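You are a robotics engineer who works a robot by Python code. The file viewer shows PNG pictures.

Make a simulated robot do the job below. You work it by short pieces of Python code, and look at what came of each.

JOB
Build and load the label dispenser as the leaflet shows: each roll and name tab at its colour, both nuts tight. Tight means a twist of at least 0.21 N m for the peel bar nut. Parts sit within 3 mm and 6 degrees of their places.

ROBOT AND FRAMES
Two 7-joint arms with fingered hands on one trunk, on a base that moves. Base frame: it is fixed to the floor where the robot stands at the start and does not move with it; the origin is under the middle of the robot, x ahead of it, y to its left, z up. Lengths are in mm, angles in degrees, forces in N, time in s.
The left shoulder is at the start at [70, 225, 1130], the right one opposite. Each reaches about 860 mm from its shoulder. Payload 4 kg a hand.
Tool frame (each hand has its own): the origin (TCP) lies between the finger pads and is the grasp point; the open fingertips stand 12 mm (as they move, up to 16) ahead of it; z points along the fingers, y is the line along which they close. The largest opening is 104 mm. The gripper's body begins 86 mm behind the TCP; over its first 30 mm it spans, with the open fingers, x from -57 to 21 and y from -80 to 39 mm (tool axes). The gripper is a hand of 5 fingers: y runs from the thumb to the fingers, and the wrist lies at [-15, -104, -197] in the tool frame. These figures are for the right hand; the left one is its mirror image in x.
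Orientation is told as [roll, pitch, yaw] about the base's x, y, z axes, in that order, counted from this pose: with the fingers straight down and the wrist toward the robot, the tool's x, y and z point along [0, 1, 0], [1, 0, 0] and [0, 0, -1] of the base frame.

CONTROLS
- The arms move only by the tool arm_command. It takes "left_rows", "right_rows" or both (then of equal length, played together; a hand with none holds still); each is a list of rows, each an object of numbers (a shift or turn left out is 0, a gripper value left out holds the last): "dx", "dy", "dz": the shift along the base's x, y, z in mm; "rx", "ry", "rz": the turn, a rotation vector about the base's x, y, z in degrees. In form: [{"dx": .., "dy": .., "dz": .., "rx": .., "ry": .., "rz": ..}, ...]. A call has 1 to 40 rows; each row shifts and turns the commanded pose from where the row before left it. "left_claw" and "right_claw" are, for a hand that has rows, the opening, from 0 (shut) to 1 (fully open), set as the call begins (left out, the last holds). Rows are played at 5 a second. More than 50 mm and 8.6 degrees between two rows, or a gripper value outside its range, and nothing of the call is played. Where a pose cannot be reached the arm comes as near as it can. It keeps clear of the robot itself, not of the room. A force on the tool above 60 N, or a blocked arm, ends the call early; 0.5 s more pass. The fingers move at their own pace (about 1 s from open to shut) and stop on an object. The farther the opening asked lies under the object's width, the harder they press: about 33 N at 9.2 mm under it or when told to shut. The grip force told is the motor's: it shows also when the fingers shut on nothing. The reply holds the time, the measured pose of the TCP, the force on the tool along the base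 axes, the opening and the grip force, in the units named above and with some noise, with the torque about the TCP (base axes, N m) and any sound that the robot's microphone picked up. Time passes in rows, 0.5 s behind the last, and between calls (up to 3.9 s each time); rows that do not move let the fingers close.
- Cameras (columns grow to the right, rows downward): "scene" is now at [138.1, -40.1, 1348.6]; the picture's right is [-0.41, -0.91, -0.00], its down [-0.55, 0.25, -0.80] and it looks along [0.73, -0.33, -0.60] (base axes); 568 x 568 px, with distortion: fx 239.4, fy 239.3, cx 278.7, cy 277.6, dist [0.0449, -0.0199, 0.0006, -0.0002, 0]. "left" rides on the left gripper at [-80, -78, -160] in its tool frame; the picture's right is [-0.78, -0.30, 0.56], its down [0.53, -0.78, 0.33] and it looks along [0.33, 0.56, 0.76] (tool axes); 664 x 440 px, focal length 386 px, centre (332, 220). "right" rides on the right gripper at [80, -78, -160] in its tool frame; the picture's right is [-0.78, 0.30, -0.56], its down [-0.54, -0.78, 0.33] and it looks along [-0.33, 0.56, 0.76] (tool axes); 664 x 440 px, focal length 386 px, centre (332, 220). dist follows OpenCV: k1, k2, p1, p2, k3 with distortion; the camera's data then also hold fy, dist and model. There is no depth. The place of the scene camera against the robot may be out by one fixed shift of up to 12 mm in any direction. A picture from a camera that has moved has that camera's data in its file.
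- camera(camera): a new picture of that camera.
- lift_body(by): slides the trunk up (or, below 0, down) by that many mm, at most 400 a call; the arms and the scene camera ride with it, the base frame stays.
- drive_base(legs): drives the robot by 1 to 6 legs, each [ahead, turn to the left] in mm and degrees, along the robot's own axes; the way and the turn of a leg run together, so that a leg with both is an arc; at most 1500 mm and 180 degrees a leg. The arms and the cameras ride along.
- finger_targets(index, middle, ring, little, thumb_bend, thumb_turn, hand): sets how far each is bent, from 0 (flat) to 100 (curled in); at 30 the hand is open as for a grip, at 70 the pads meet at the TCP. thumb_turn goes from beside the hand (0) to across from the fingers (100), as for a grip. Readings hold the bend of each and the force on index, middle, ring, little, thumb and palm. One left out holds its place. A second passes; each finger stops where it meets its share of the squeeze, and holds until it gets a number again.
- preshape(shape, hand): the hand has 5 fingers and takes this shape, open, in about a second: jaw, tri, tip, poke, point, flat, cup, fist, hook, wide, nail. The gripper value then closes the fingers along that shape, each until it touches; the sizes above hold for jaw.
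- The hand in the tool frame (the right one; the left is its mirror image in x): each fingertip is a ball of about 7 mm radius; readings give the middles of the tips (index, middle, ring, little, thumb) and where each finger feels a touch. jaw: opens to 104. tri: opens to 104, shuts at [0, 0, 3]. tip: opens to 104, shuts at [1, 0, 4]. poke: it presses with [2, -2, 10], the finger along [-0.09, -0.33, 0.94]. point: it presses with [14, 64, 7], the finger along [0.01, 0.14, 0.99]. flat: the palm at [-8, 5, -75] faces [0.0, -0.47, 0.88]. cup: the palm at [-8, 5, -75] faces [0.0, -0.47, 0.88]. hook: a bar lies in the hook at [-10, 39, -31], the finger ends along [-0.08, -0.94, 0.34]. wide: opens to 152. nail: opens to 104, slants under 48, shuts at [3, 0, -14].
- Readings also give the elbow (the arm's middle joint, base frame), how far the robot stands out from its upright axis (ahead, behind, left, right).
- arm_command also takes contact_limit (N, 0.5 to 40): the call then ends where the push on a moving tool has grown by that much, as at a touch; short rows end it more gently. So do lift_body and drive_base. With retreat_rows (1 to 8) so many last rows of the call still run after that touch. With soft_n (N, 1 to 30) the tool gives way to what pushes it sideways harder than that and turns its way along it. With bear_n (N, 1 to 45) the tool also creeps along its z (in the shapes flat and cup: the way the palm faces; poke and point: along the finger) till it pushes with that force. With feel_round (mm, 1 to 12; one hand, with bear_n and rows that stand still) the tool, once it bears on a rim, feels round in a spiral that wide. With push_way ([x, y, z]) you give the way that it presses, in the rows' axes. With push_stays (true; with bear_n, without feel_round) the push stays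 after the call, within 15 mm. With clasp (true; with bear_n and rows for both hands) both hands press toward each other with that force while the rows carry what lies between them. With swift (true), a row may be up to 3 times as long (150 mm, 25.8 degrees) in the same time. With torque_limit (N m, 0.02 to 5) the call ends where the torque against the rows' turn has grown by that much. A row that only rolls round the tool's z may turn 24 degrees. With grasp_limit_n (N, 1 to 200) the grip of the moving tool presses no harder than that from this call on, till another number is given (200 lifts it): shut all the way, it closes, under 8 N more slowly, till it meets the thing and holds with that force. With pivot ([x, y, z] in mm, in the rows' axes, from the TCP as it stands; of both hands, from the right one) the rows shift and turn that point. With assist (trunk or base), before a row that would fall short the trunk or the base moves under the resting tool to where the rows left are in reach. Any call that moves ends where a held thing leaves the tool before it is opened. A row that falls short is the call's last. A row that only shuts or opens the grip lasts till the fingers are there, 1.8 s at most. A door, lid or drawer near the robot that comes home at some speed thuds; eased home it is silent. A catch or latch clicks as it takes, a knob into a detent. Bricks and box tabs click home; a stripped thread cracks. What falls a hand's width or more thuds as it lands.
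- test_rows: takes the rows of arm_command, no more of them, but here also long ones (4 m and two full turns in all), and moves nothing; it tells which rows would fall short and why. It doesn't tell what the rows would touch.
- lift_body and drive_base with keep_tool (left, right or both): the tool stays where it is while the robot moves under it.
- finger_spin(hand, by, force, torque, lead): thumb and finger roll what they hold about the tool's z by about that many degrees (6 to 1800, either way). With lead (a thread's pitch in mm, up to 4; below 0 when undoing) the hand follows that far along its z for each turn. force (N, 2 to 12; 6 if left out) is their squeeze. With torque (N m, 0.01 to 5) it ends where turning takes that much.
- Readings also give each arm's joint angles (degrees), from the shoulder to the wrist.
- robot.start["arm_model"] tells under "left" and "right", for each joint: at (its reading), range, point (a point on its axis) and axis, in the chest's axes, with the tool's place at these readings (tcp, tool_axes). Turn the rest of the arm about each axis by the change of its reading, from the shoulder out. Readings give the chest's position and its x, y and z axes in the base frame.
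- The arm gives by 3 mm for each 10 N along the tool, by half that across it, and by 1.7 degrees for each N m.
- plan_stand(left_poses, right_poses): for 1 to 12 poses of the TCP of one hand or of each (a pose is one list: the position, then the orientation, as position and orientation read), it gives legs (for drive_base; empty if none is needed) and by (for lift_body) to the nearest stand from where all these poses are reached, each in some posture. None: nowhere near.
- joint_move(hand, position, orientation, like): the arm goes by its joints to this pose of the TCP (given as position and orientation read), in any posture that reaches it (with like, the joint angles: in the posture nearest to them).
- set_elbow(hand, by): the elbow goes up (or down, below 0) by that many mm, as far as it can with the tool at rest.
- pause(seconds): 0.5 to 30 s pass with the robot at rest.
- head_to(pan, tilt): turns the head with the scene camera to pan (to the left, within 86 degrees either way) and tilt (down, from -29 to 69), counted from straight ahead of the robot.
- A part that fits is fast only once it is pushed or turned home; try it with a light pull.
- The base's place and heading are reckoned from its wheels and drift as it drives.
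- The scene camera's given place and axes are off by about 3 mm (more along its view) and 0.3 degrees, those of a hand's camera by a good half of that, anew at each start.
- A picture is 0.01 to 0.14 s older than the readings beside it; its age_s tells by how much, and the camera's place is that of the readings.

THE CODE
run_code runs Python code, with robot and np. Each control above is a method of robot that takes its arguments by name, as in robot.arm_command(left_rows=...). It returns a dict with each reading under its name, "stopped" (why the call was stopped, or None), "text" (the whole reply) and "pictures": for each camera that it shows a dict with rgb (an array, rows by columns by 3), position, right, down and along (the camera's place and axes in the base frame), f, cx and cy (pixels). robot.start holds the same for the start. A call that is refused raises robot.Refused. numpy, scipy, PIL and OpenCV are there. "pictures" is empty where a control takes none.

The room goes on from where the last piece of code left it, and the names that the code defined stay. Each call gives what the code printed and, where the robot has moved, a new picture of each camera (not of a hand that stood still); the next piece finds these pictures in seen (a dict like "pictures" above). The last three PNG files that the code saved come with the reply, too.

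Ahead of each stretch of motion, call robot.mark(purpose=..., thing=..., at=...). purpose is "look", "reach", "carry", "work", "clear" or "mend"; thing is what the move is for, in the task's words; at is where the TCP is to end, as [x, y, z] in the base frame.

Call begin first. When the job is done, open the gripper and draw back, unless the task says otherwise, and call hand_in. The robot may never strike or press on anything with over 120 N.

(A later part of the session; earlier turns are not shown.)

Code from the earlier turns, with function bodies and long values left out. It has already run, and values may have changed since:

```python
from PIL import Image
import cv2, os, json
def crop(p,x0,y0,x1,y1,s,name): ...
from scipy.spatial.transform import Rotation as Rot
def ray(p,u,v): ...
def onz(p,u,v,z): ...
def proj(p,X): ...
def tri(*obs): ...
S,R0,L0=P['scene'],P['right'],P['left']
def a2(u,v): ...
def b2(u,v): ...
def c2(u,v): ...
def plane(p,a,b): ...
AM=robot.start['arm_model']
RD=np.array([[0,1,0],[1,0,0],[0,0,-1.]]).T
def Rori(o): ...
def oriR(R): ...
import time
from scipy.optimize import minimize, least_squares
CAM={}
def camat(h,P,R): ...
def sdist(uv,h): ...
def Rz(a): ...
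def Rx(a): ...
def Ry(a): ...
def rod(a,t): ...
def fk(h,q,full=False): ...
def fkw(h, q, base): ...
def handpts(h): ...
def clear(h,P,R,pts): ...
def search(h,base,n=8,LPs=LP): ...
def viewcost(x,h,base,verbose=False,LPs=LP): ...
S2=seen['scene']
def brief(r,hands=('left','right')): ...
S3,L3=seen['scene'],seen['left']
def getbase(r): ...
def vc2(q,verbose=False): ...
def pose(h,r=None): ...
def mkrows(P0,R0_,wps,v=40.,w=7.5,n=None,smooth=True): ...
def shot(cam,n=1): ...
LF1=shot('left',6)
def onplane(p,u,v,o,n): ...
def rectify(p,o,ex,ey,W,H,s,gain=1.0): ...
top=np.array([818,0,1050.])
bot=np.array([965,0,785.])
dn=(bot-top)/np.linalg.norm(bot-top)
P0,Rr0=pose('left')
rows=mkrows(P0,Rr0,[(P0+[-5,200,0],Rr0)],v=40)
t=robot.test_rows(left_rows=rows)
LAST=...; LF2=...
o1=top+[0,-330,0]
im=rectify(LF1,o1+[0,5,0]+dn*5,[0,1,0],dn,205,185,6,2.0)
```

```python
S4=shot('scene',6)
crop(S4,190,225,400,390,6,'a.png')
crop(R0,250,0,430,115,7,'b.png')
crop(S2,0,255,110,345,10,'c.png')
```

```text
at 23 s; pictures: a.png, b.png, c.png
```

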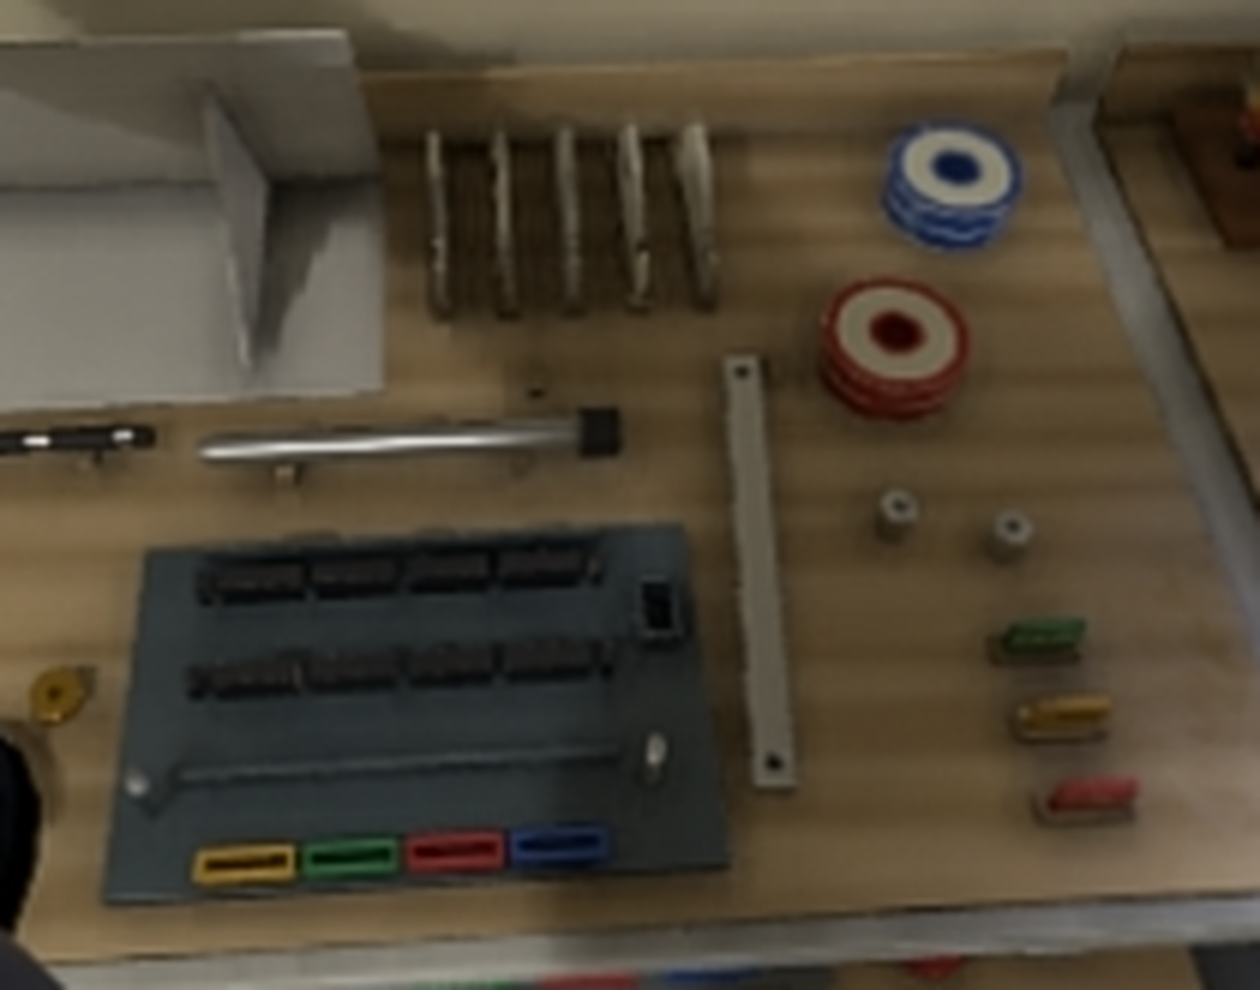

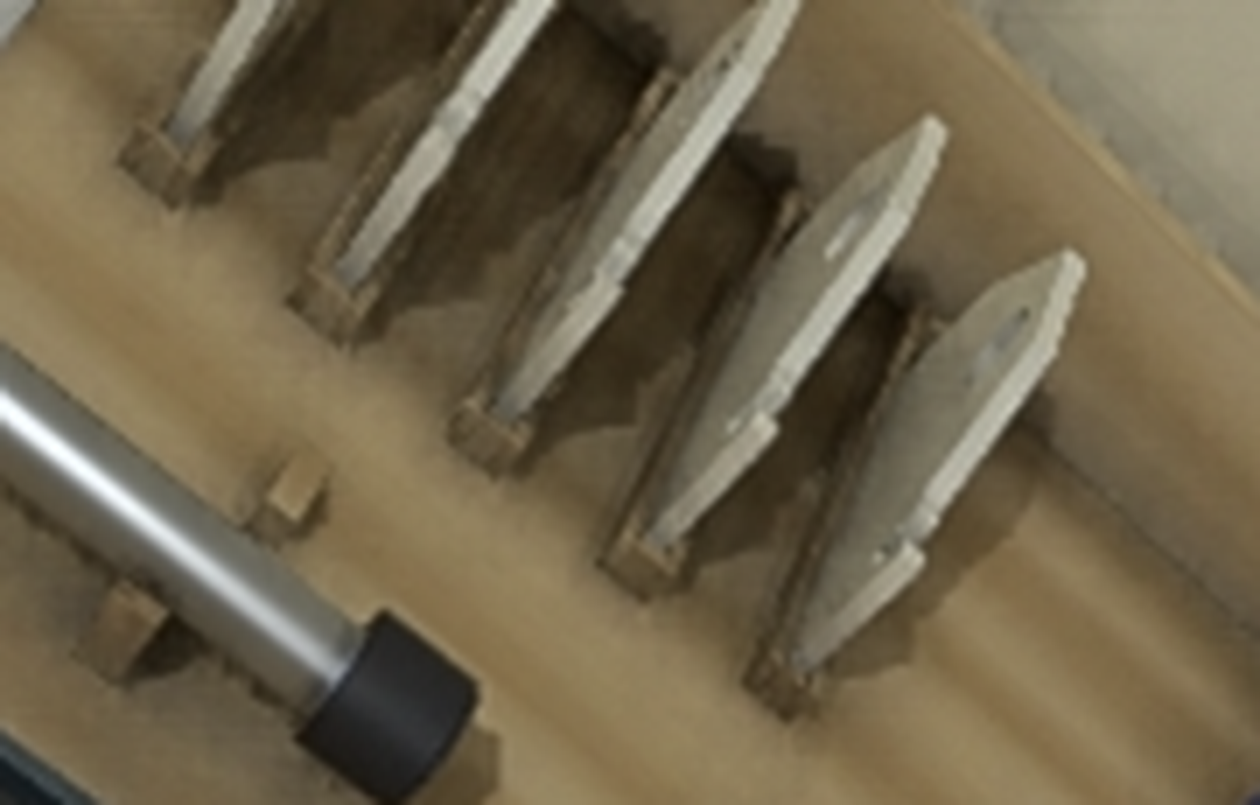

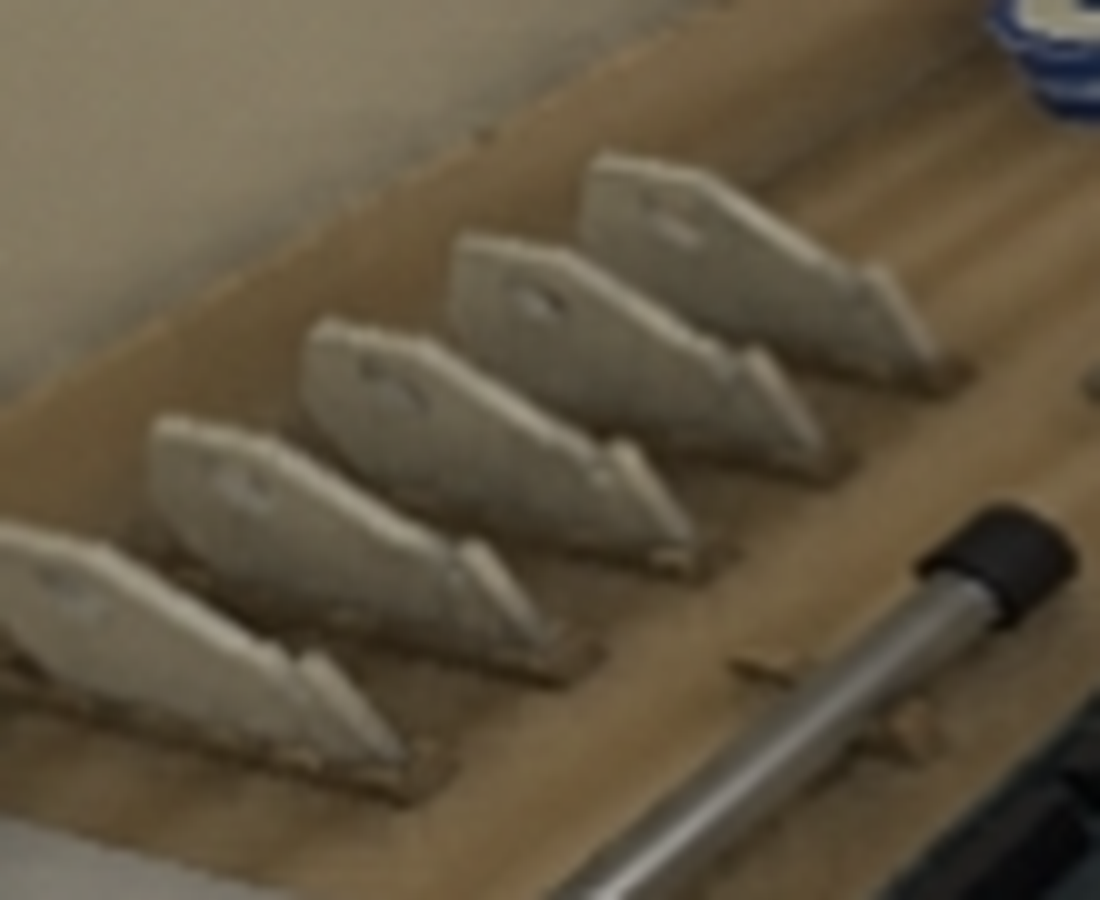

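```python
def A4(u,v): return (190+u/6,225+v/6)
def Rb(u,v): return (250+u/7,v/7)
def S2c(u,v): return (u/10,255+v/10)
# three-view checks
print('bar near hole',tri((S4,*A4(773,762)),(R0,*c2(703,609)),(S,*b2(269,613))))
print('bar far hole',tri((S4,*A4(742,372)),(R0,*c2(865,303))))
print('base FR',tri((S4,*A4(729,862)),(R0,*c2(608,660)),(S,*b2(283,668))))
print('base BR',tri((S4,*A4(683,524)),(R0,*c2(748,368)),(S,*a2(893,397))))
print('blue',tri((S4,*A4(957,168)),(R0,*c2(1096,293)),(L3,348,298)))
print('red',tri((S4,*A4(896,332)),(R0,*c2(1000,361)),(L3,393,364)))
print('div5 top back',tri((R0,*Rb(1074,258)),(S2,*S2c(605,158)),(S4,*A4(697,125))))
print('div5 front top',tri((R0,*Rb(912,555)),(S2,*S2c(875,270))))
for nm,uv in [('topback',(1074,258)),('topfront',(1048,345)),('fronttop',(912,555)),('frontbot',(800,668))]:
    for y in (-531,):
        print(nm,onplane(R0,*Rb(*uv),[0,y,0],np.array([0,1.,0])))
for nm,uv in [('topback',(460,238)),('topfront',(560,258)),('bend',(690,345)),('notchback',(725,355)),('fronttop',(752,350)),('frontbot',(822,450)),('hole',(535,298)),('back',(450,320))]:
    print('d4',nm,onplane(S2,*S2c(*uv),[0,-484,0],np.array([0,1.,0])))
print('red dia',onz(L3,371,366,815),onz(L3,415,363,815))
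```

```text
bar near hole (array([ 517.8, -531.1,  790.6]), [6.5, 8.3, 6.3])
bar far hole (array([ 744.1, -544.1,  823. ]), [3.2, 3.2])
base FR (array([ 467.4, -499.2,  791.9]), [6.5, 6.9, 5.5])
base BR (array([ 663.3, -499. ,  793.3]), [5.7, 7.0, 4.3])
blue (array([ 915., -721.,  825.]), [7.2, 5.5, 4.2])
red (array([ 772.9, -648.7,  825.8]), [6.8, 5.3, 4.5])
div5 top back (array([ 917. , -530.7,  875.2]), [6.6, 7.4, 5.0])
div5 front top (array([ 877.7, -551.6,  817.6]), [1.3, 1.3])
topback [ 888.9 -531.   890.7]
topfront [ 848.2 -531.   894.1]
fronttop [ 799.8 -531.   866.7]
frontbot [ 795.2 -531.   830.6]
d4 topback [ 931.2 -484.   873.5]
d4 topfront [ 891.8 -484.   873.7]
d4 bend [ 861.2 -484.   845. ]
d4 notchback [ 848.5 -484.   843.7]
d4 fronttop [ 834.8 -484.   848.8]
d4 frontbot [ 834.4 -484.   806.4]
d4 hole [ 917.2 -484.   852.2]
d4 back [ 966.5 -484.   832.3]
red dia [ 815.8 -628.   815. ] [ 738.5 -671.7  815. ]
at 23 s; pictures: none, as the robot has not moved
```

```python
LIM={h:np.array(AM[h]['range']) for h in AM}
def ik(h,P,R,base,q0=None,tries=4):
    lo,hi=LIM[h][:,0],LIM[h][:,1]; mid=(lo+hi)/2; half=(hi-lo)/2
    def res(q):
        p,r,_=fkw(h,q,base)
        e=np.r_[p-P,Rot.from_matrix(r@R.T).as_rotvec(degrees=True)*3]
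        m=np.maximum(np.abs(q-mid)-(half-25),0)
        return np.r_[e,0.03*m,0.002*(q-mid)]
    best=None
    seeds=[q0] if q0 is not None else []
    seeds+=[np.array(s,float) for s in ([40,40,-30,80,60,-60,20],[20,60,-40,90,90,-30,-40],[50,20,0,70,0,-70,0],[30,50,-40,70,-60,50,100])][:tries]
    for s in seeds:
        r=least_squares(res,np.clip(s,lo+1,hi-1),bounds=(lo,hi),max_nfev=60)
        if best is None or r.cost<best.cost: best=r
        if r.cost<0.05: break
    q=best.x; err=np.linalg.norm(best.fun[:6]); marg=np.min(np.minimum(q-lo,hi-q))
    return q,err,marg
def Rt(yaw=0,ty=0,tx=0): return Rx(tx)@Ry(ty)@Rz(yaw)@RD
keys={
 'div1 pick t30':('right',(900,-353,862),Rt(90,-30)),
 'div5 pick t30':('right',(900,-531,862),Rt(90,-30)),
 'div1 pick t15':('right',(900,-353,862),Rt(90,-15)),
 'div place1 t30':('right',(620,-240,870),Rt(90,-30)),
 'div place5 t30':('right',(620,-445,870),Rt(90,-30)),
 'div place5 t15':('right',(620,-445,870),Rt(90,-15)),
 'blue pick':('right',(920,-722,812),Rz(30)@Rx(45)@RD),
 'red pick':('right',(775,-650,812),Rz(30)@Rx(45)@RD),
 'blue pick idxdown':('right',(920,-722,812),Rz(-30)@Rx(-45)@RD),
 'place R lean right':('right',(630,-418,850),Rx(45)@RD),
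 'place R lean left':('right',(630,-365,850),Rx(-45)@RD),
 'axle in':('right',(630,-600,850),RD),
 'rtab':('right',(495,-695,812),RD),
 'tab place':('right',(485,-255,820),RD),
 'bar pick':('right',(650,-540,800),Rt(90)),
 'yellow pick':('left',(640,40,812),Rx(-45)@RD),
 'green pick':('left',(500,-91,812),Rx(-45)@RD),
 'place L lean left':('left',(630,-260,850),Rx(-45)@RD),
 'place L lean right':('left',(630,-310,850),Rx(45)@RD),
 'stop place':('left',(615,-479,860),RD),
 'nutR':('left',(520,-469,835),RD),
 'roller':('left',(750,-55,805),RD),
}
t0=time.time()
stances=[(114,-342,hd,z) for hd in (0,20) for z in (1130,1250)]
print(stances)
for k,(h,P,R) in keys.items():
    s=''
    for b in stances:
        q,e,m=ik(h,np.array(P,float),R,b); s+=f' | e{e:5.1f} m{m:3.0f}'
    print(f'{k:22s}',s)
print(time.time()-t0)
```

```text
[(114, -342, 0, 1130), (114, -342, 0, 1250), (114, -342, 20, 1130), (114, -342, 20, 1250)]
div1 pick t30           | e  3.4 m  5 | e 24.0 m  5 | e  0.0 m 56 | e  0.0 m 46
div5 pick t30           | e  0.1 m 11 | e 18.6 m  5 | e  0.0 m 50 | e  0.0 m 44
div1 pick t15           | e 32.9 m  5 | e 50.5 m  5 | e  0.0 m 38 | e  0.1 m  9
div place1 t30          | e  0.0 m 39 | e  0.0 m 37 | e  0.0 m 22 | e  0.0 m 32
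div place5 t30          | e  0.0 m 25 | e  0.0 m 35 | e  0.0 m 11 | e  0.0 m 22
div place5 t15          | e  0.0 m 35 | e  0.0 m 44 | e  0.0 m 20 | e  0.0 m 29
blue pick               | e108.8 m  5 | e133.5 m  5 | e 80.1 m  5 | e104.1 m  5
red pick                | e 12.5 m  5 | e 39.2 m  5 | e  0.0 m 24 | e 13.7 m  5
blue pick idxdown       | e 56.9 m  5 | e 84.4 m  5 | e 11.8 m  5 | e 39.1 m  5
place R lean right      | e  0.0 m 28 | e  0.0 m 43 | e  0.0 m 15 | e  0.0 m 30
place R lean left       | e  0.0 m 14 | e  0.0 m 12 | e  0.0 m 15 | e  0.0 m 16
axle in                 | e  0.0 m 24 | e  0.0 m 34 | e  0.0 m 11 | e  0.0 m 22
rtab                    | e  0.0 m  8 | e  0.0 m 23 | e  0.0 m  4 | e  0.0 m 19
tab place               | e  0.0 m 21 | e  0.0 m 22 | e  0.0 m 14 | e  0.0 m 24
bar pick                | e  0.0 m 32 | e  0.0 m 39 | e  0.0 m 43 | e  0.0 m 57
yellow pick             | e  0.0 m 59 | e  0.0 m 56 | e  0.0 m 46 | e  0.0 m 42
green pick              | e  0.0 m 20 | e  0.0 m 37 | e  0.0 m 31 | e  0.0 m 48
place L lean left       | e  0.0 m 28 | e  0.0 m 43 | e  0.0 m 44 | e  0.0 m 39
place L lean right      | e  0.0 m 15 | e  0.0 m 12 | e  0.0 m  0 | e  5.9 m  0
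stop place              | e  0.0 m 20 | e  0.0 m 19 | e 11.4 m  0 | e 11.8 m  0
nutR                    | e  0.0 m 18 | e  0.0 m 20 | e  0.0 m  1 | e  0.0 m  4
roller                  | e  0.0 m 44 | e  0.0 m 54 | e  0.0 m 38 | e  0.0 m 31
51.32028532028198
at 23 s; pictures: none, as the robot has not moved
```

```python
def grid(im,s,x0,y0,step,sx=1,sy=1,col=(255,255,0)):
    im=np.ascontiguousarray(im.copy()); H,W=im.shape[:2]
    xs=np.arange(np.ceil(min(x0,x0+sx*W/s)/step)*step,max(x0,x0+sx*W/s),step)
    ys=np.arange(np.ceil(min(y0,y0+sy*H/s)/step)*step,max(y0,y0+sy*H/s),step)
    ov=im.copy()
    for x in xs:
        u=int(round((x-x0)*sx*s)); cv2.line(ov,(u,0),(u,H),col,1)
    for y in ys:
        v=int(round((y-y0)*sy*s)); cv2.line(ov,(0,v),(W,v),col,1)
    im=cv2.addWeighted(ov,0.35,im,0.65,0)
    for x in xs: cv2.putText(im,'%g'%x,(int(round((x-x0)*sx*s))+2,12),0,0.42,col,1,cv2.LINE_AA)
    for y in ys: cv2.putText(im,'%g'%y,(2,int(round((y-y0)*sy*s))-2),0,0.42,col,1,cv2.LINE_AA)
    return im
def toolcam(h,p):
    c=dict(CAM[h]); c.update(f=386.3,cx=332.,cy=220.,rgb=p['rgb']); return c
RR=shot('right',3)
im=rectify(toolcam('right',RR),[6,-100,-130],[0,1,0],[0,0,1],200,160,5,1.4)
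Image.fromarray(grid(im,5,-100,-130,10)).save('a.png')
crop(S4,95,95,175,225,8,'b.png')
```

```text
at 23 s; pictures: a.png, b.png
```

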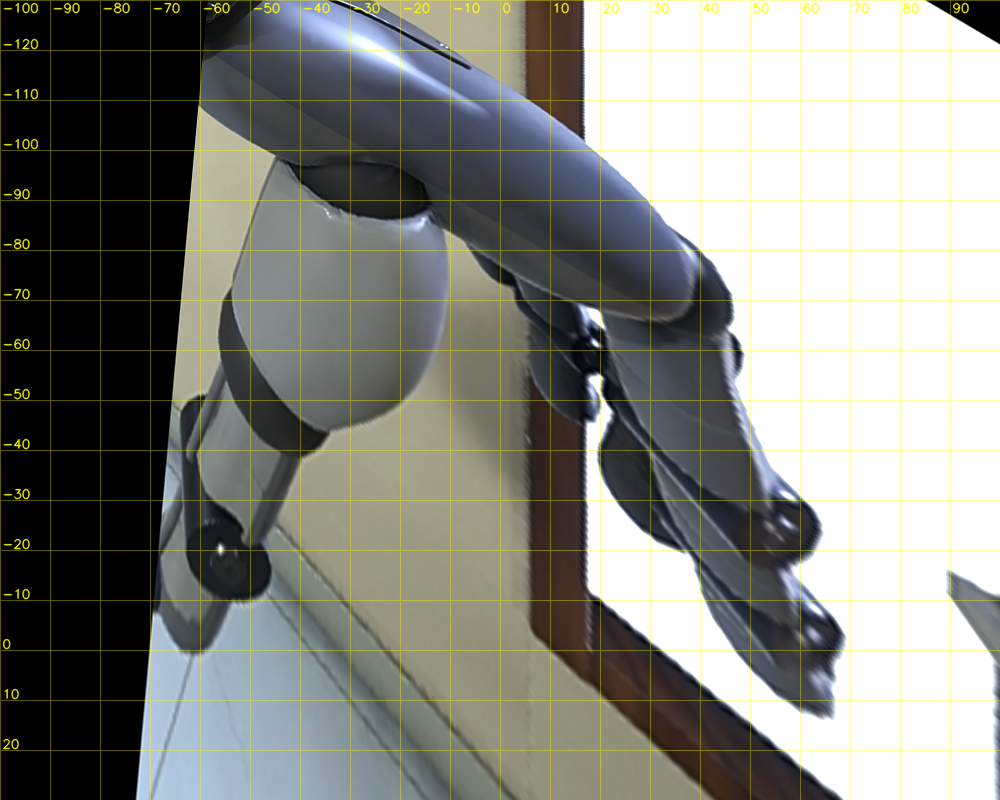

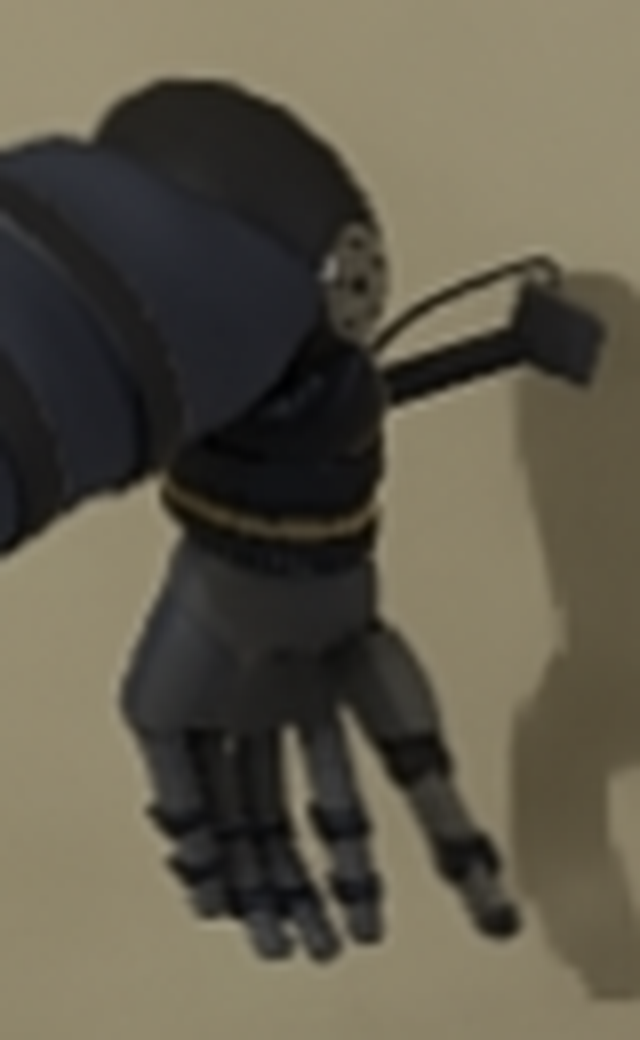

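```python
keys={
 'div1 pick t45':('right',(875,-355,850),Rt(90,-45)),
 'div1 pick t30':('right',(890,-355,858),Rt(90,-30)),
 'div place1 t45':('right',(605,-240,860),Rt(90,-45)),
 'div place5 t45':('right',(605,-445,860),Rt(90,-45)),
 'div place5 t30':('right',(615,-445,865),Rt(90,-30)),
 'blue pick':('right',(918,-722,810),Rz(55)@Rx(-45)@RD),
 'red pick':('right',(775,-650,810),Rz(55)@Rx(-45)@RD),
 'place R lean right':('right',(630,-418,850),Rx(45)@RD),
 'axle in':('right',(630,-600,850),RD),
 'green pick':('left',(500,-91,810),Rz(-55)@Rx(45)@RD),
 'yellow pick':('left',(640,40,810),Rz(-55)@Rx(45)@RD),
 'place L lean left':('left',(630,-315,850),Rx(-45)@RD),
 'stop place':('left',(615,-479,860),RD),
 'stop pick R':('right',(555,-2,835),Rt(90)),
 'nutR':('left',(520,-469,835),RD),
 'nutB by R':('right',(575,-140,800),Rt(30)),
 'rtab':('right',(495,-695,812),RD),
}
stances=[(114,-342,8,1160),(114,-342,14,1160),(114,-342,14,1230)]
for k,(h,P,R) in keys.items():
    s=''
    for b in stances:
        q,e,m=ik(h,np.array(P,float),R,b,tries=2); s+=f' | e{e:5.1f} m{m:3.0f} el{q[3]:4.0f}'
    print(f'{k:22s}',s,q)
```

```text
div1 pick t45           | e  0.0 m 47 el  64 | e  0.0 m 56 el  72 | e  0.0 m 53 el  63 [ 47.7  29.6 -52.3  63.3  68.1 -30.4 -78. ]
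div1 pick t30           | e  0.0 m 37 el  43 | e  0.0 m 49 el  54 | e  0.0 m 43 el  45 [ 56.   21.4 -45.2  45.2  76.2 -48.6 -85.9]
div place1 t45          | e  0.0 m 27 el 117 | e  0.0 m 22 el 122 | e  0.0 m 30 el 114 [ 26.5  28.  -60.4 114.2   4.4 -55.  -18.7]
div place5 t45          | e  0.0 m 13 el 131 | e  0.0 m  9 el 135 | e  0.0 m 18 el 126 [  7.2  64.9 -44.3 126.2  14.7 -29.5 -18.1]
div place5 t30          | e  0.0 m 20 el 124 | e  0.0 m 16 el 128 | e  0.0 m 22 el 122 [ 15.5  63.  -40.9 121.6  51.5 -39.5 -37.9]
blue pick               | e  0.0 m 46 el  48 | e  0.0 m 53 el  55 | e  0.0 m 39 el  41 [ 38.3  40.9 -25.3  41.2  77.3 -25.3 -93.7]
red pick                | e  0.0 m 47 el  97 | e  0.0 m 43 el 101 | e  0.0 m 53 el  91 [ 13.6  61.7 -37.8  91.4  13.2 -24.4  -2.1]
place R lean right      | e  0.0 m 25 el 119 | e  0.0 m 21 el 123 | e  0.0 m 30 el 114 [ -1.4  52.3 -25.9 113.6  36.1 -29.6  69.5]
axle in                 | e  0.0 m 20 el 124 | e  0.0 m 16 el 128 | e  0.0 m 23 el 121 [ -0.7  72.6 -26.  121.1  26.6 -58.   65.7]
green pick              | e  0.0 m  7 el 137 | e  0.0 m 10 el 134 | e  0.0 m 21 el 123 [  3.6  46.2 -49.2 122.9  -7.1 -42.6 -10.2]
yellow pick             | e  0.0 m 37 el 107 | e  0.0 m 41 el 103 | e  0.0 m 50 el  94 [ 32.   49.6 -58.   93.6  29.  -23.7 -28.6]
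place L lean left       | e  0.0 m 38 el 106 | e  0.0 m 40 el 100 | e  0.0 m 40 el  92 [ 29.3  16.7 -52.3  91.8  41.1 -42.1  49.2]
stop place              | e  0.0 m 10 el  80 | e  0.0 m  3 el  74 | e  0.0 m  3 el  68 [ 56.9 -19.8 -87.9  68.4  20.4 -80.7  76.2]
stop pick R             | e  0.0 m  7 el  55 | e  0.0 m 16 el  64 | e  0.0 m 14 el  56 [ 62.5  -9.1 -85.   55.8  70.9 -46.2 -14.4]
nutR                    | e  0.0 m 12 el  97 | e  0.0 m  7 el  93 | e  0.0 m  9 el  87 [ 43.2 -13.9 -88.7  86.8   6.8 -92.3  78.8]
nutB by R               | e  0.0 m 26 el  92 | e  0.0 m 29 el  97 | e  0.0 m 26 el  89 [ 31.4   3.5 -60.9  89.3   2.5 -75.7  47.4]
rtab                    | e  0.0 m  8 el 136 | e  0.0 m  7 el 137 | e  0.0 m 16 el 128 [ 17.4  99.8 -82.  128.  -17.2 -38.4 117.9]
at 23 s; pictures: none, as the robot has not moved
```

```python
FB=(114,-343,8,1200)
DP=np.array([[470,-180,797],[670,-180,797],[670,-500,797],[470,-500,797],[600,-340,810],[900,-355,870],[900,-531,870],[500,-91,825]])
def viewcheck(h,P,R,pts=DP):
    c=camat(h,P,R); uv=proj(c,pts); print(h,'cam',c['position'],'uv',np.round(uv).astype(int).tolist(),'sd',sdist(uv,h))
PL=np.array([470,-110,960.]); RL=Rz(-60)@Rx(25)@RD
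viewcheck('left',PL,RL)
viewcheck('left',PL+[0,0,20],Rz(-75)@Rx(25)@RD)
viewcheck('left',PL+[0,0,20],Rz(-45)@Rx(25)@RD)
viewcheck('left',PL+[0,0,20],Rz(-55)@Rx(10)@RD)
for P,R in [((640,-520,1020),Rt(60)),((640,-520,1000),Rt(60,-15)),((620,-500,980),Rt(80,-15)),((640,-480,1000),Rt(70,-10)),((600,-500,1000),Rt(45,-10))]:
    viewcheck('right',np.array(P,float),R)
```

```text
left cam [ 310.2 -114.  1071.9] uv [[515, 193], [356, 228], [348, -11], [479, -154], [380, 73], [232, 139], [234, 42], [468, 314]] sd [ 147.8   42.7  -12.2 -155.4   73.1    8.2   41.7  109.2]
left cam [ 314.7  -72.5 1091.9] uv [[509, 203], [365, 275], [323, 72], [414, -50], [365, 130], [232, 216], [226, 132], [492, 322]] sd [154.3  70.3  71.7 -50.9  72.7 -25.5  13.4 116.7]
left cam [ 316.7 -155.2 1091.9] uv [[554, 194], [381, 185], [417, -95], [622, -257], [437, 25], [263, 62], [276, -55], [479, 301]] sd [ 109.3   52.6  -95.9 -258.    24.8   62.   -55.7  126.1]
left cam [ 338.8 -108.5 1124.4] uv [[495, 233], [329, 234], [362, 7], [514, -75], [384, 95], [210, 118], [231, 21], [438, 332]] sd [168.4  31.9   6.7 -76.4  95.2  25.4  21.1  74.4]
right cam [ 532.9 -549.3 1179.5] uv [[10, -11], [215, 55], [226, 313], [-51, 329], [155, 152], [413, 181], [443, 319], [57, -85]] sd [-12.   54.7  89.2 -53.4 152.4 -27.1 -58.3 -86.2]
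right cam [ 495.3 -549.3 1126.4] uv [[-77, -110], [174, 29], [174, 313], [-211, 320], [104, 122], [367, 190], [391, 326], [-1, -179]] sd [-136.7   28.7  125.9 -212.7  102.9  -16.4  -34.6 -180.4]
right cam [ 491.2 -564.2 1110.7] uv [[139, -59], [287, 82], [208, 333], [-94, 229], [207, 141], [423, 270], [416, 421], [210, -93]] sd [ -59.9   82.3   88.4  -95.5  139.2   -6.5 -109.3  -93.6]
right cam [ 513.4 -527.5 1139.7] uv [[36, -39], [235, 78], [191, 357], [-156, 332], [153, 164], [408, 247], [419, 399], [108, -96]] sd [ -40.4   78.1   81.6 -157.7  152.3   10.5  -98.2  -97.1]
right cam [ 463.  -500.6 1137.8] uv [[-137, -26], [147, 41], [233, 323], [-58, 429], [119, 168], [373, 156], [421, 280], [-96, -135]] sd [-141.5   41.2   77.1  -60.   118.2    8.3  -14.6 -167.9]
at 23 s; pictures: none, as the robot has not moved
```

```python
def slerp(Ra,Rb,t): return Rot.from_rotvec(t*Rot.from_matrix(Rb@Ra.T).as_rotvec()).as_matrix()@Ra
def fl(P): return [round(float(x),1) for x in P]
b0=getbase(LAST); dh=b0[2]-8
def pre(P,R): return np.array([114,-343,0])+Rz(dh)@(np.array(P,float)-[114,-343,0])+[0,0,150],Rz(dh)@R
PLw,RLw=pre((470,-130,980),Rz(-72)@Rx(20)@RD)
PRw,RRw=pre((610,-510,1000),Rt(60))
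P0,Ra=pose('left')
lrows=mkrows(P0,Ra,[(P0+[-45,-25,50],slerp(Ra,Rt(20),0.25)),((700,-200,1160),Rt(-10)),(PLw,RLw)],v=45,w=8.2)
P1,Rb_=pose('right')
rrows=mkrows(P1,Rb_,[(PRw,RRw)],n=len(lrows))
print(len(lrows),len(rrows),PLw,PRw)
t=robot.test_rows(left_rows=lrows,right_rows=rrows); print(t['text'])
if t['text'].startswith('every'):
    robot.mark(purpose="reach",thing="dividers (ready pose over the dispenser)",at=[610,-510,1000])
    r=robot.arm_command(left_rows=lrows,right_rows=rrows); brief(r)
    LX=r['pictures']['left']
    r=robot.drive_base(legs=[[0,float(-dh)]]); brief(r)
    r=robot.lift_body(by=-150); brief(r)
    r=robot.head_to(pan=-14,tilt=55); LAST=r
```

```text
24 24 [ 507.9 -473.3 1130. ] [ 311.7 -827.6 1150. ]
left hand would fall short: row 16, 17, 18, 19, 20, 22 (row 16: joint 4 at its end (1 is at the shoulder); short by 25.0 mm and 8.0 degrees; another posture of the arm reaches the last pose; with assist the robot looks for a place from which the rows are in reach)
left fingertips at the last pose, as now bent (base frame): [[474.0, -521.0, 1124.0], [488.0, -531.0, 1129.0], [500.0, -539.0, 1138.0], [508.0, -540.0, 1161.0], [539.0, -424.0, 1127.0]]
right fingertips at the last pose, as now bent (base frame): [[368.0, -812.0, 1145.0], [372.0, -829.0, 1144.0], [375.0, -845.0, 1148.0], [376.0, -861.0, 1167.0], [254.0, -840.0, 1146.0]]
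at 23 s; pictures: scene
```

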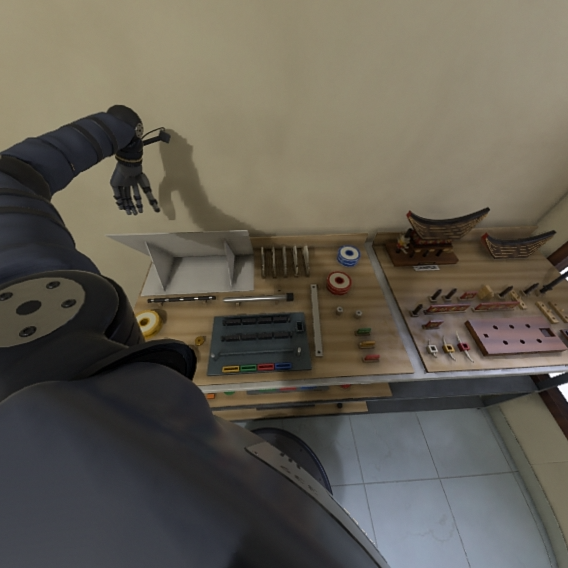

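```python
viewcheck('left',np.array([515,-95,945.]),Rz(-72)@Rx(15)@RD)
PLw,RLw=pre((515,-95,945),Rz(-72)@Rx(15)@RD)
lrows=mkrows(P0,Ra,[(P0+[-45,-25,50],slerp(Ra,Rt(20),0.25)),((740,-230,1140),Rt(-10)),((680,-390,1110),Rt(-65)),(PLw,RLw)],v=45,w=8.2)
rrows=mkrows(P1,Rb_,[(PRw,RRw)],n=len(lrows))
print(len(lrows),len(rrows),PLw,PRw)
t=robot.test_rows(left_rows=lrows,right_rows=rrows); print(t['text'])
if t['text'].startswith('every'):
    robot.mark(purpose="reach",thing="dividers (ready pose over the dispenser)",at=[610,-510,1000])
    r=robot.arm_command(left_rows=lrows,right_rows=rrows); brief(r)
    LX=r['pictures']['left']
    r=robot.drive_base(legs=[[0,float(-dh)]]); brief(r)
    r=robot.lift_body(by=-150); brief(r)
    r=robot.head_to(pan=-14,tilt=55); LAST=r
```

```text
left cam [ 378.4  -59.  1079.6] uv [[514, 179], [334, 253], [312, 34], [432, -91], [354, 95], [187, 179], [192, 87], [487, 305]] sd [149.1  50.3  33.8 -91.5  94.1 -26.3  59.8 129.8]
25 25 [ 563.8 -484.5 1095. ] [ 311.7 -827.6 1150. ]
every row is in reach
left fingertips at the last pose, as now bent (base frame): [[529.0, -533.0, 1088.0], [543.0, -543.0, 1092.0], [556.0, -551.0, 1100.0], [566.0, -554.0, 1122.0], [595.0, -436.0, 1091.0]]
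right fingertips at the last pose, as now bent (base frame): [[367.0, -812.0, 1146.0], [371.0, -829.0, 1145.0], [375.0, -845.0, 1149.0], [376.0, -860.0, 1168.0], [254.0, -840.0, 1147.0]]
t=28.5 stopped=None base=[113.9, -341.6, -41.2] chest=[113.2, -344.0, 1347.9]
 left: P=[563.1, -485.3, 1093.7] o=[15.0, 0.2, -121.2] F=[-0.7, -0.3, -0.4] M=[-0.03, 0.0, -0.03] w=103.7 gf=0.1 ff=[0.1, 0.0, 0.0, 0.0, 0.0, 0.1] q=[83.6, 71.5, -95.3, 127.4, 85.4, -43.1, -30.4]
 right: P=[312.4, -828.4, 1149.3] o=[0.2, 0.1, 10.9] F=[-0.6, -0.2, 0.1] M=[-0.01, 0.01, -0.02] w=103.9 gf=0.0 ff=[0.0, 0.0, 0.1, 0.0, 0.0, 0.0] q=[41.3, 61.0, -30.7, 118.7, 82.6, -75.9, -8.2]
Traceback (most recent call last):
  File "code26", line 11, in <module>
    LX=r['pictures']['left']
       ~~~~~~~~~~~~~^^^^^^^^
KeyError: 'left'
at 29 s; pictures: scene, right, left
```

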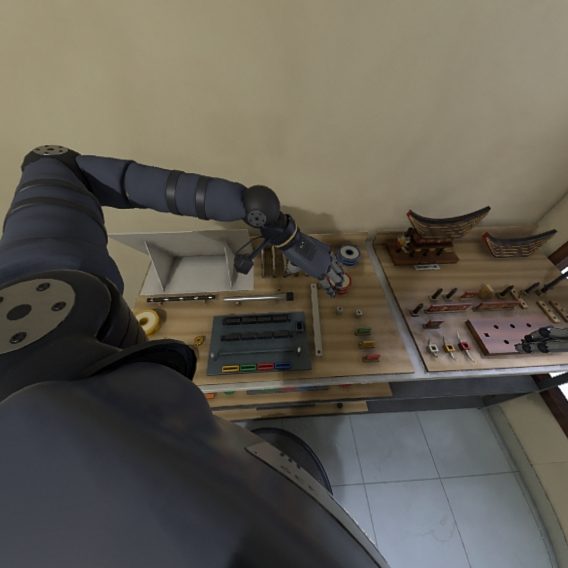

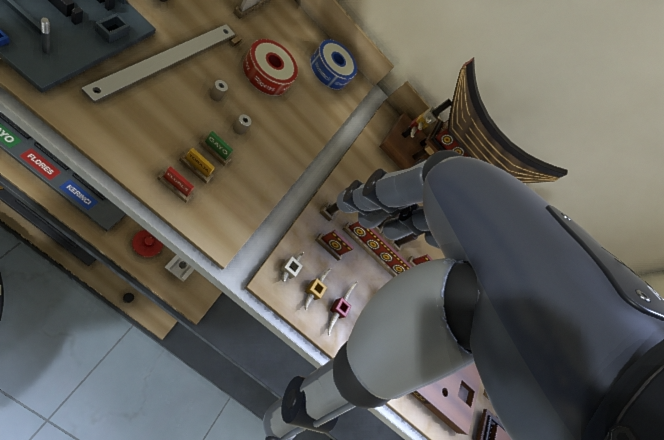

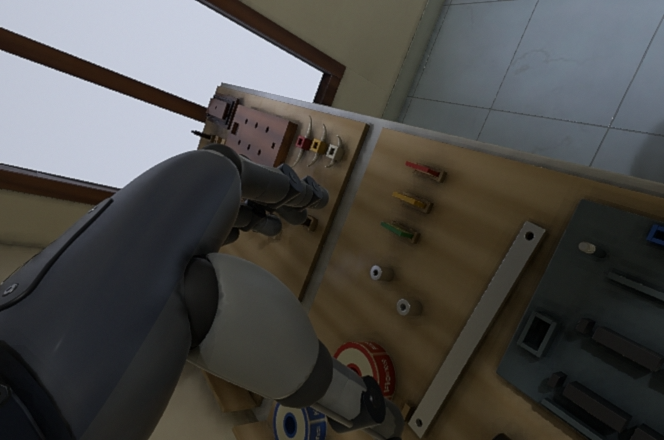

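```python
LX=shot('left',3); RX=shot('right',3)
r=robot.drive_base(legs=[[0,float(-dh)]]); brief(r)
LY=shot('left',3); RY=shot('right',3)
r=robot.lift_body(by=-150); brief(r)
r=robot.head_to(pan=-14,tilt=55); LAST=r; brief(r)
```

```text
t=31.3 stopped=None base=[111.3, -342.1, 9.5] chest=[113.4, -345.9, 1348.7]
 left: P=[510.7, -89.5, 1092.3] o=[14.8, 0.2, -70.8] F=[-1.1, -0.4, -0.3] M=[-0.01, 0.01, 0.0] w=103.7 gf=0.1 ff=[0.0, 0.1, 0.0, 0.1, 0.1, 0.0] q=[83.4, 71.4, -95.2, 127.4, 85.2, -43.0, -30.1]
 right: P=[612.2, -502.4, 1149.5] o=[0.4, 0.2, 61.0] F=[0.2, -0.7, 0.6] M=[0.0, 0.0, 0.0] w=103.9 gf=0.1 ff=[0.0, 0.0, 0.0, 0.0, 0.0, 0.0] q=[41.3, 61.1, -30.6, 118.7, 82.6, -75.9, -8.1]
t=33.8 stopped=None base=[111.3, -342.1, 9.4] chest=[113.5, -344.1, 1199.2]
 left: P=[510.4, -89.7, 942.8] o=[15.0, 0.2, -70.9] F=[0.2, 0.0, -0.6] M=[-0.02, 0.02, 0.0] w=103.7 gf=0.0 ff=[0.0, 0.0, 0.0, 0.1, 0.0, 0.1] q=[83.3, 71.4, -95.0, 127.5, 85.2, -43.2, -30.1]
 right: P=[611.8, -502.5, 1000.6] o=[0.3, 0.2, 61.0] F=[0.1, 0.4, -0.4] M=[0.05, 0.0, 0.0] w=103.9 gf=0.1 ff=[0.0, 0.0, 0.1, 0.0, 0.1, 0.1] q=[41.3, 61.0, -30.5, 118.6, 82.6, -76.0, -8.2]
t=35.4 stopped=None base=[111.3, -342.1, 9.4] chest=[113.8, -344.1, 1199.2]
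 left: P=[509.4, -88.9, 941.8] o=[15.0, 0.2, -70.9] F=[-0.4, 0.1, 0.3] M=[-0.04, 0.02, -0.02] w=103.7 gf=0.1 ff=[0.0, 0.0, 0.0, 0.0, 0.1, 0.0] q=[83.3, 71.4, -95.1, 127.4, 85.2, -43.1, -30.1]
 right: P=[611.4, -502.4, 998.6] o=[0.4, 0.2, 61.0] F=[-0.2, -0.3, -0.3] M=[-0.01, -0.01, -0.03] w=103.9 gf=0.1 ff=[0.0, 0.1, 0.0, 0.0, 0.1, 0.1] q=[41.2, 61.0, -30.5, 118.6, 82.6, -75.9, -8.2]
at 35 s; pictures: scene, right, left
```

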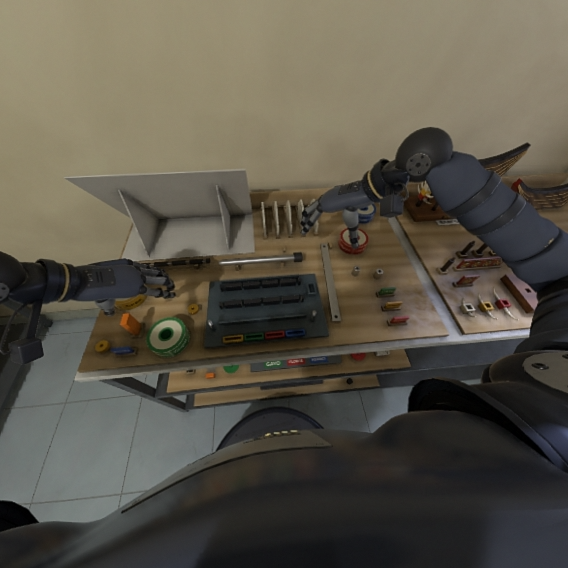

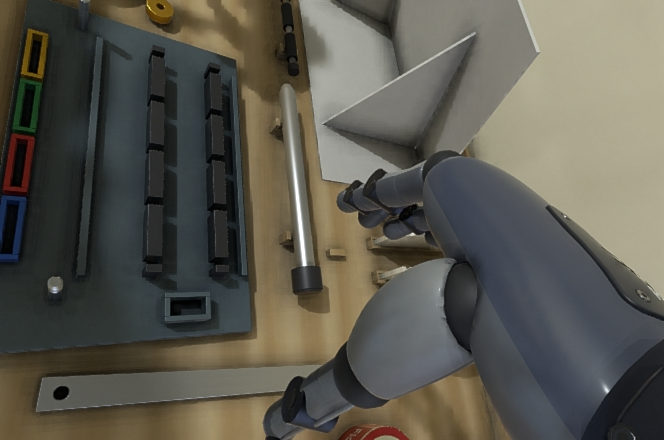

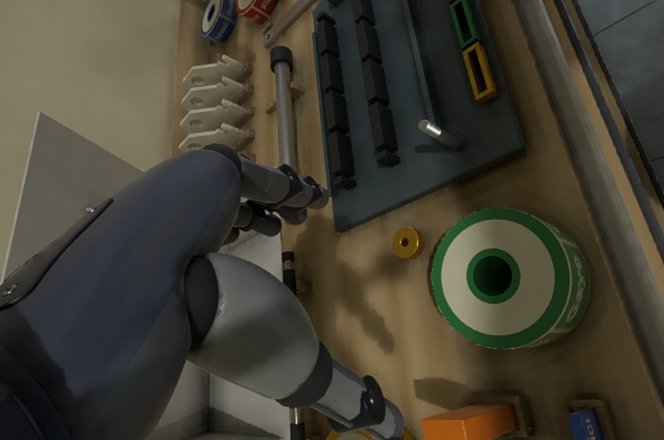

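```python
def shot(cam,n=1,verbose=False):
    rs=[robot.camera(camera=cam) for i in range(n)]
    ps=[r['pictures'][cam] for r in rs]
    p=dict(ps[0]); p['rgb']=np.mean([np.asarray(q['rgb'],float) for q in ps],0)
    for k in ('position','right','down','along'): p[k]=np.mean([q[k] for q in ps],0)
    if verbose:
        print(np.array([q['position'] for q in ps])); print(rs[0].keys()); print(rs[0]['text'][:1500])
    p['cam']=cam
    return p
RA=shot('right',6,True); LA=shot('left',6)
def zoom(p,x0,y0,x1,y1,s,name,gain=1.0,step=10,gamma=1.0,marks=None,lines=None):
    a=np.asarray(p['rgb'],np.float32)
    M=np.array([[s,0,-x0*s+(s-1)*0.5*0],[0,s,-y0*s]],np.float32)
    # pixel centre (i) is at coordinate i+0.5-OFF
    M[0,2]+=PIXOFF*s; M[1,2]+=PIXOFF*s
    im=cv2.warpAffine(a,M,(int((x1-x0)*s),int((y1-y0)*s)),flags=cv2.INTER_CUBIC)
    im=np.clip(255*(np.clip(im*gain,0,255)/255)**gamma,0,255).astype(np.uint8)
    if step: im=grid(im,s,x0,y0,step)
    im=np.ascontiguousarray(im)
    if lines is not None:
        for L in lines:
            uv=(np.atleast_2d(proj(p,L))-[x0,y0])*s
            cv2.polylines(im,[np.round(uv*16).astype(np.int32)],False,(255,0,255),1,cv2.LINE_AA,4)
    if marks is not None:
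        for u,v in np.atleast_2d(proj(p,marks)):
            c=(int(round((u-x0)*s)),int(round((v-y0)*s))); cv2.drawMarker(im,c,(255,0,0),cv2.MARKER_CROSS,10,1)
    if name: Image.fromarray(im).save(name)
    return im
PIXOFF=0.5
zoom(RA,120,30,270,180,7,'a.png',1.3,10,0.7)
zoom(RA,120,190,270,345,7,'b.png',1.3,10,0.7)
zoom(LA,295,60,475,245,6,'c.png',1.8,10,0.7)
```

```text
[[ 505.5 -531.5 1158. ]
 [ 505.5 -531.5 1158. ]
 [ 505.5 -531.5 1158. ]
 [ 505.5 -531.5 1158. ]
 [ 505.5 -531.5 1158. ]
 [ 505.5 -531.5 1158. ]]
dict_keys(['stopped', 'text', 'taken', 'pictures'])
taken
at 35 s; pictures: a.png, b.png, c.png
```

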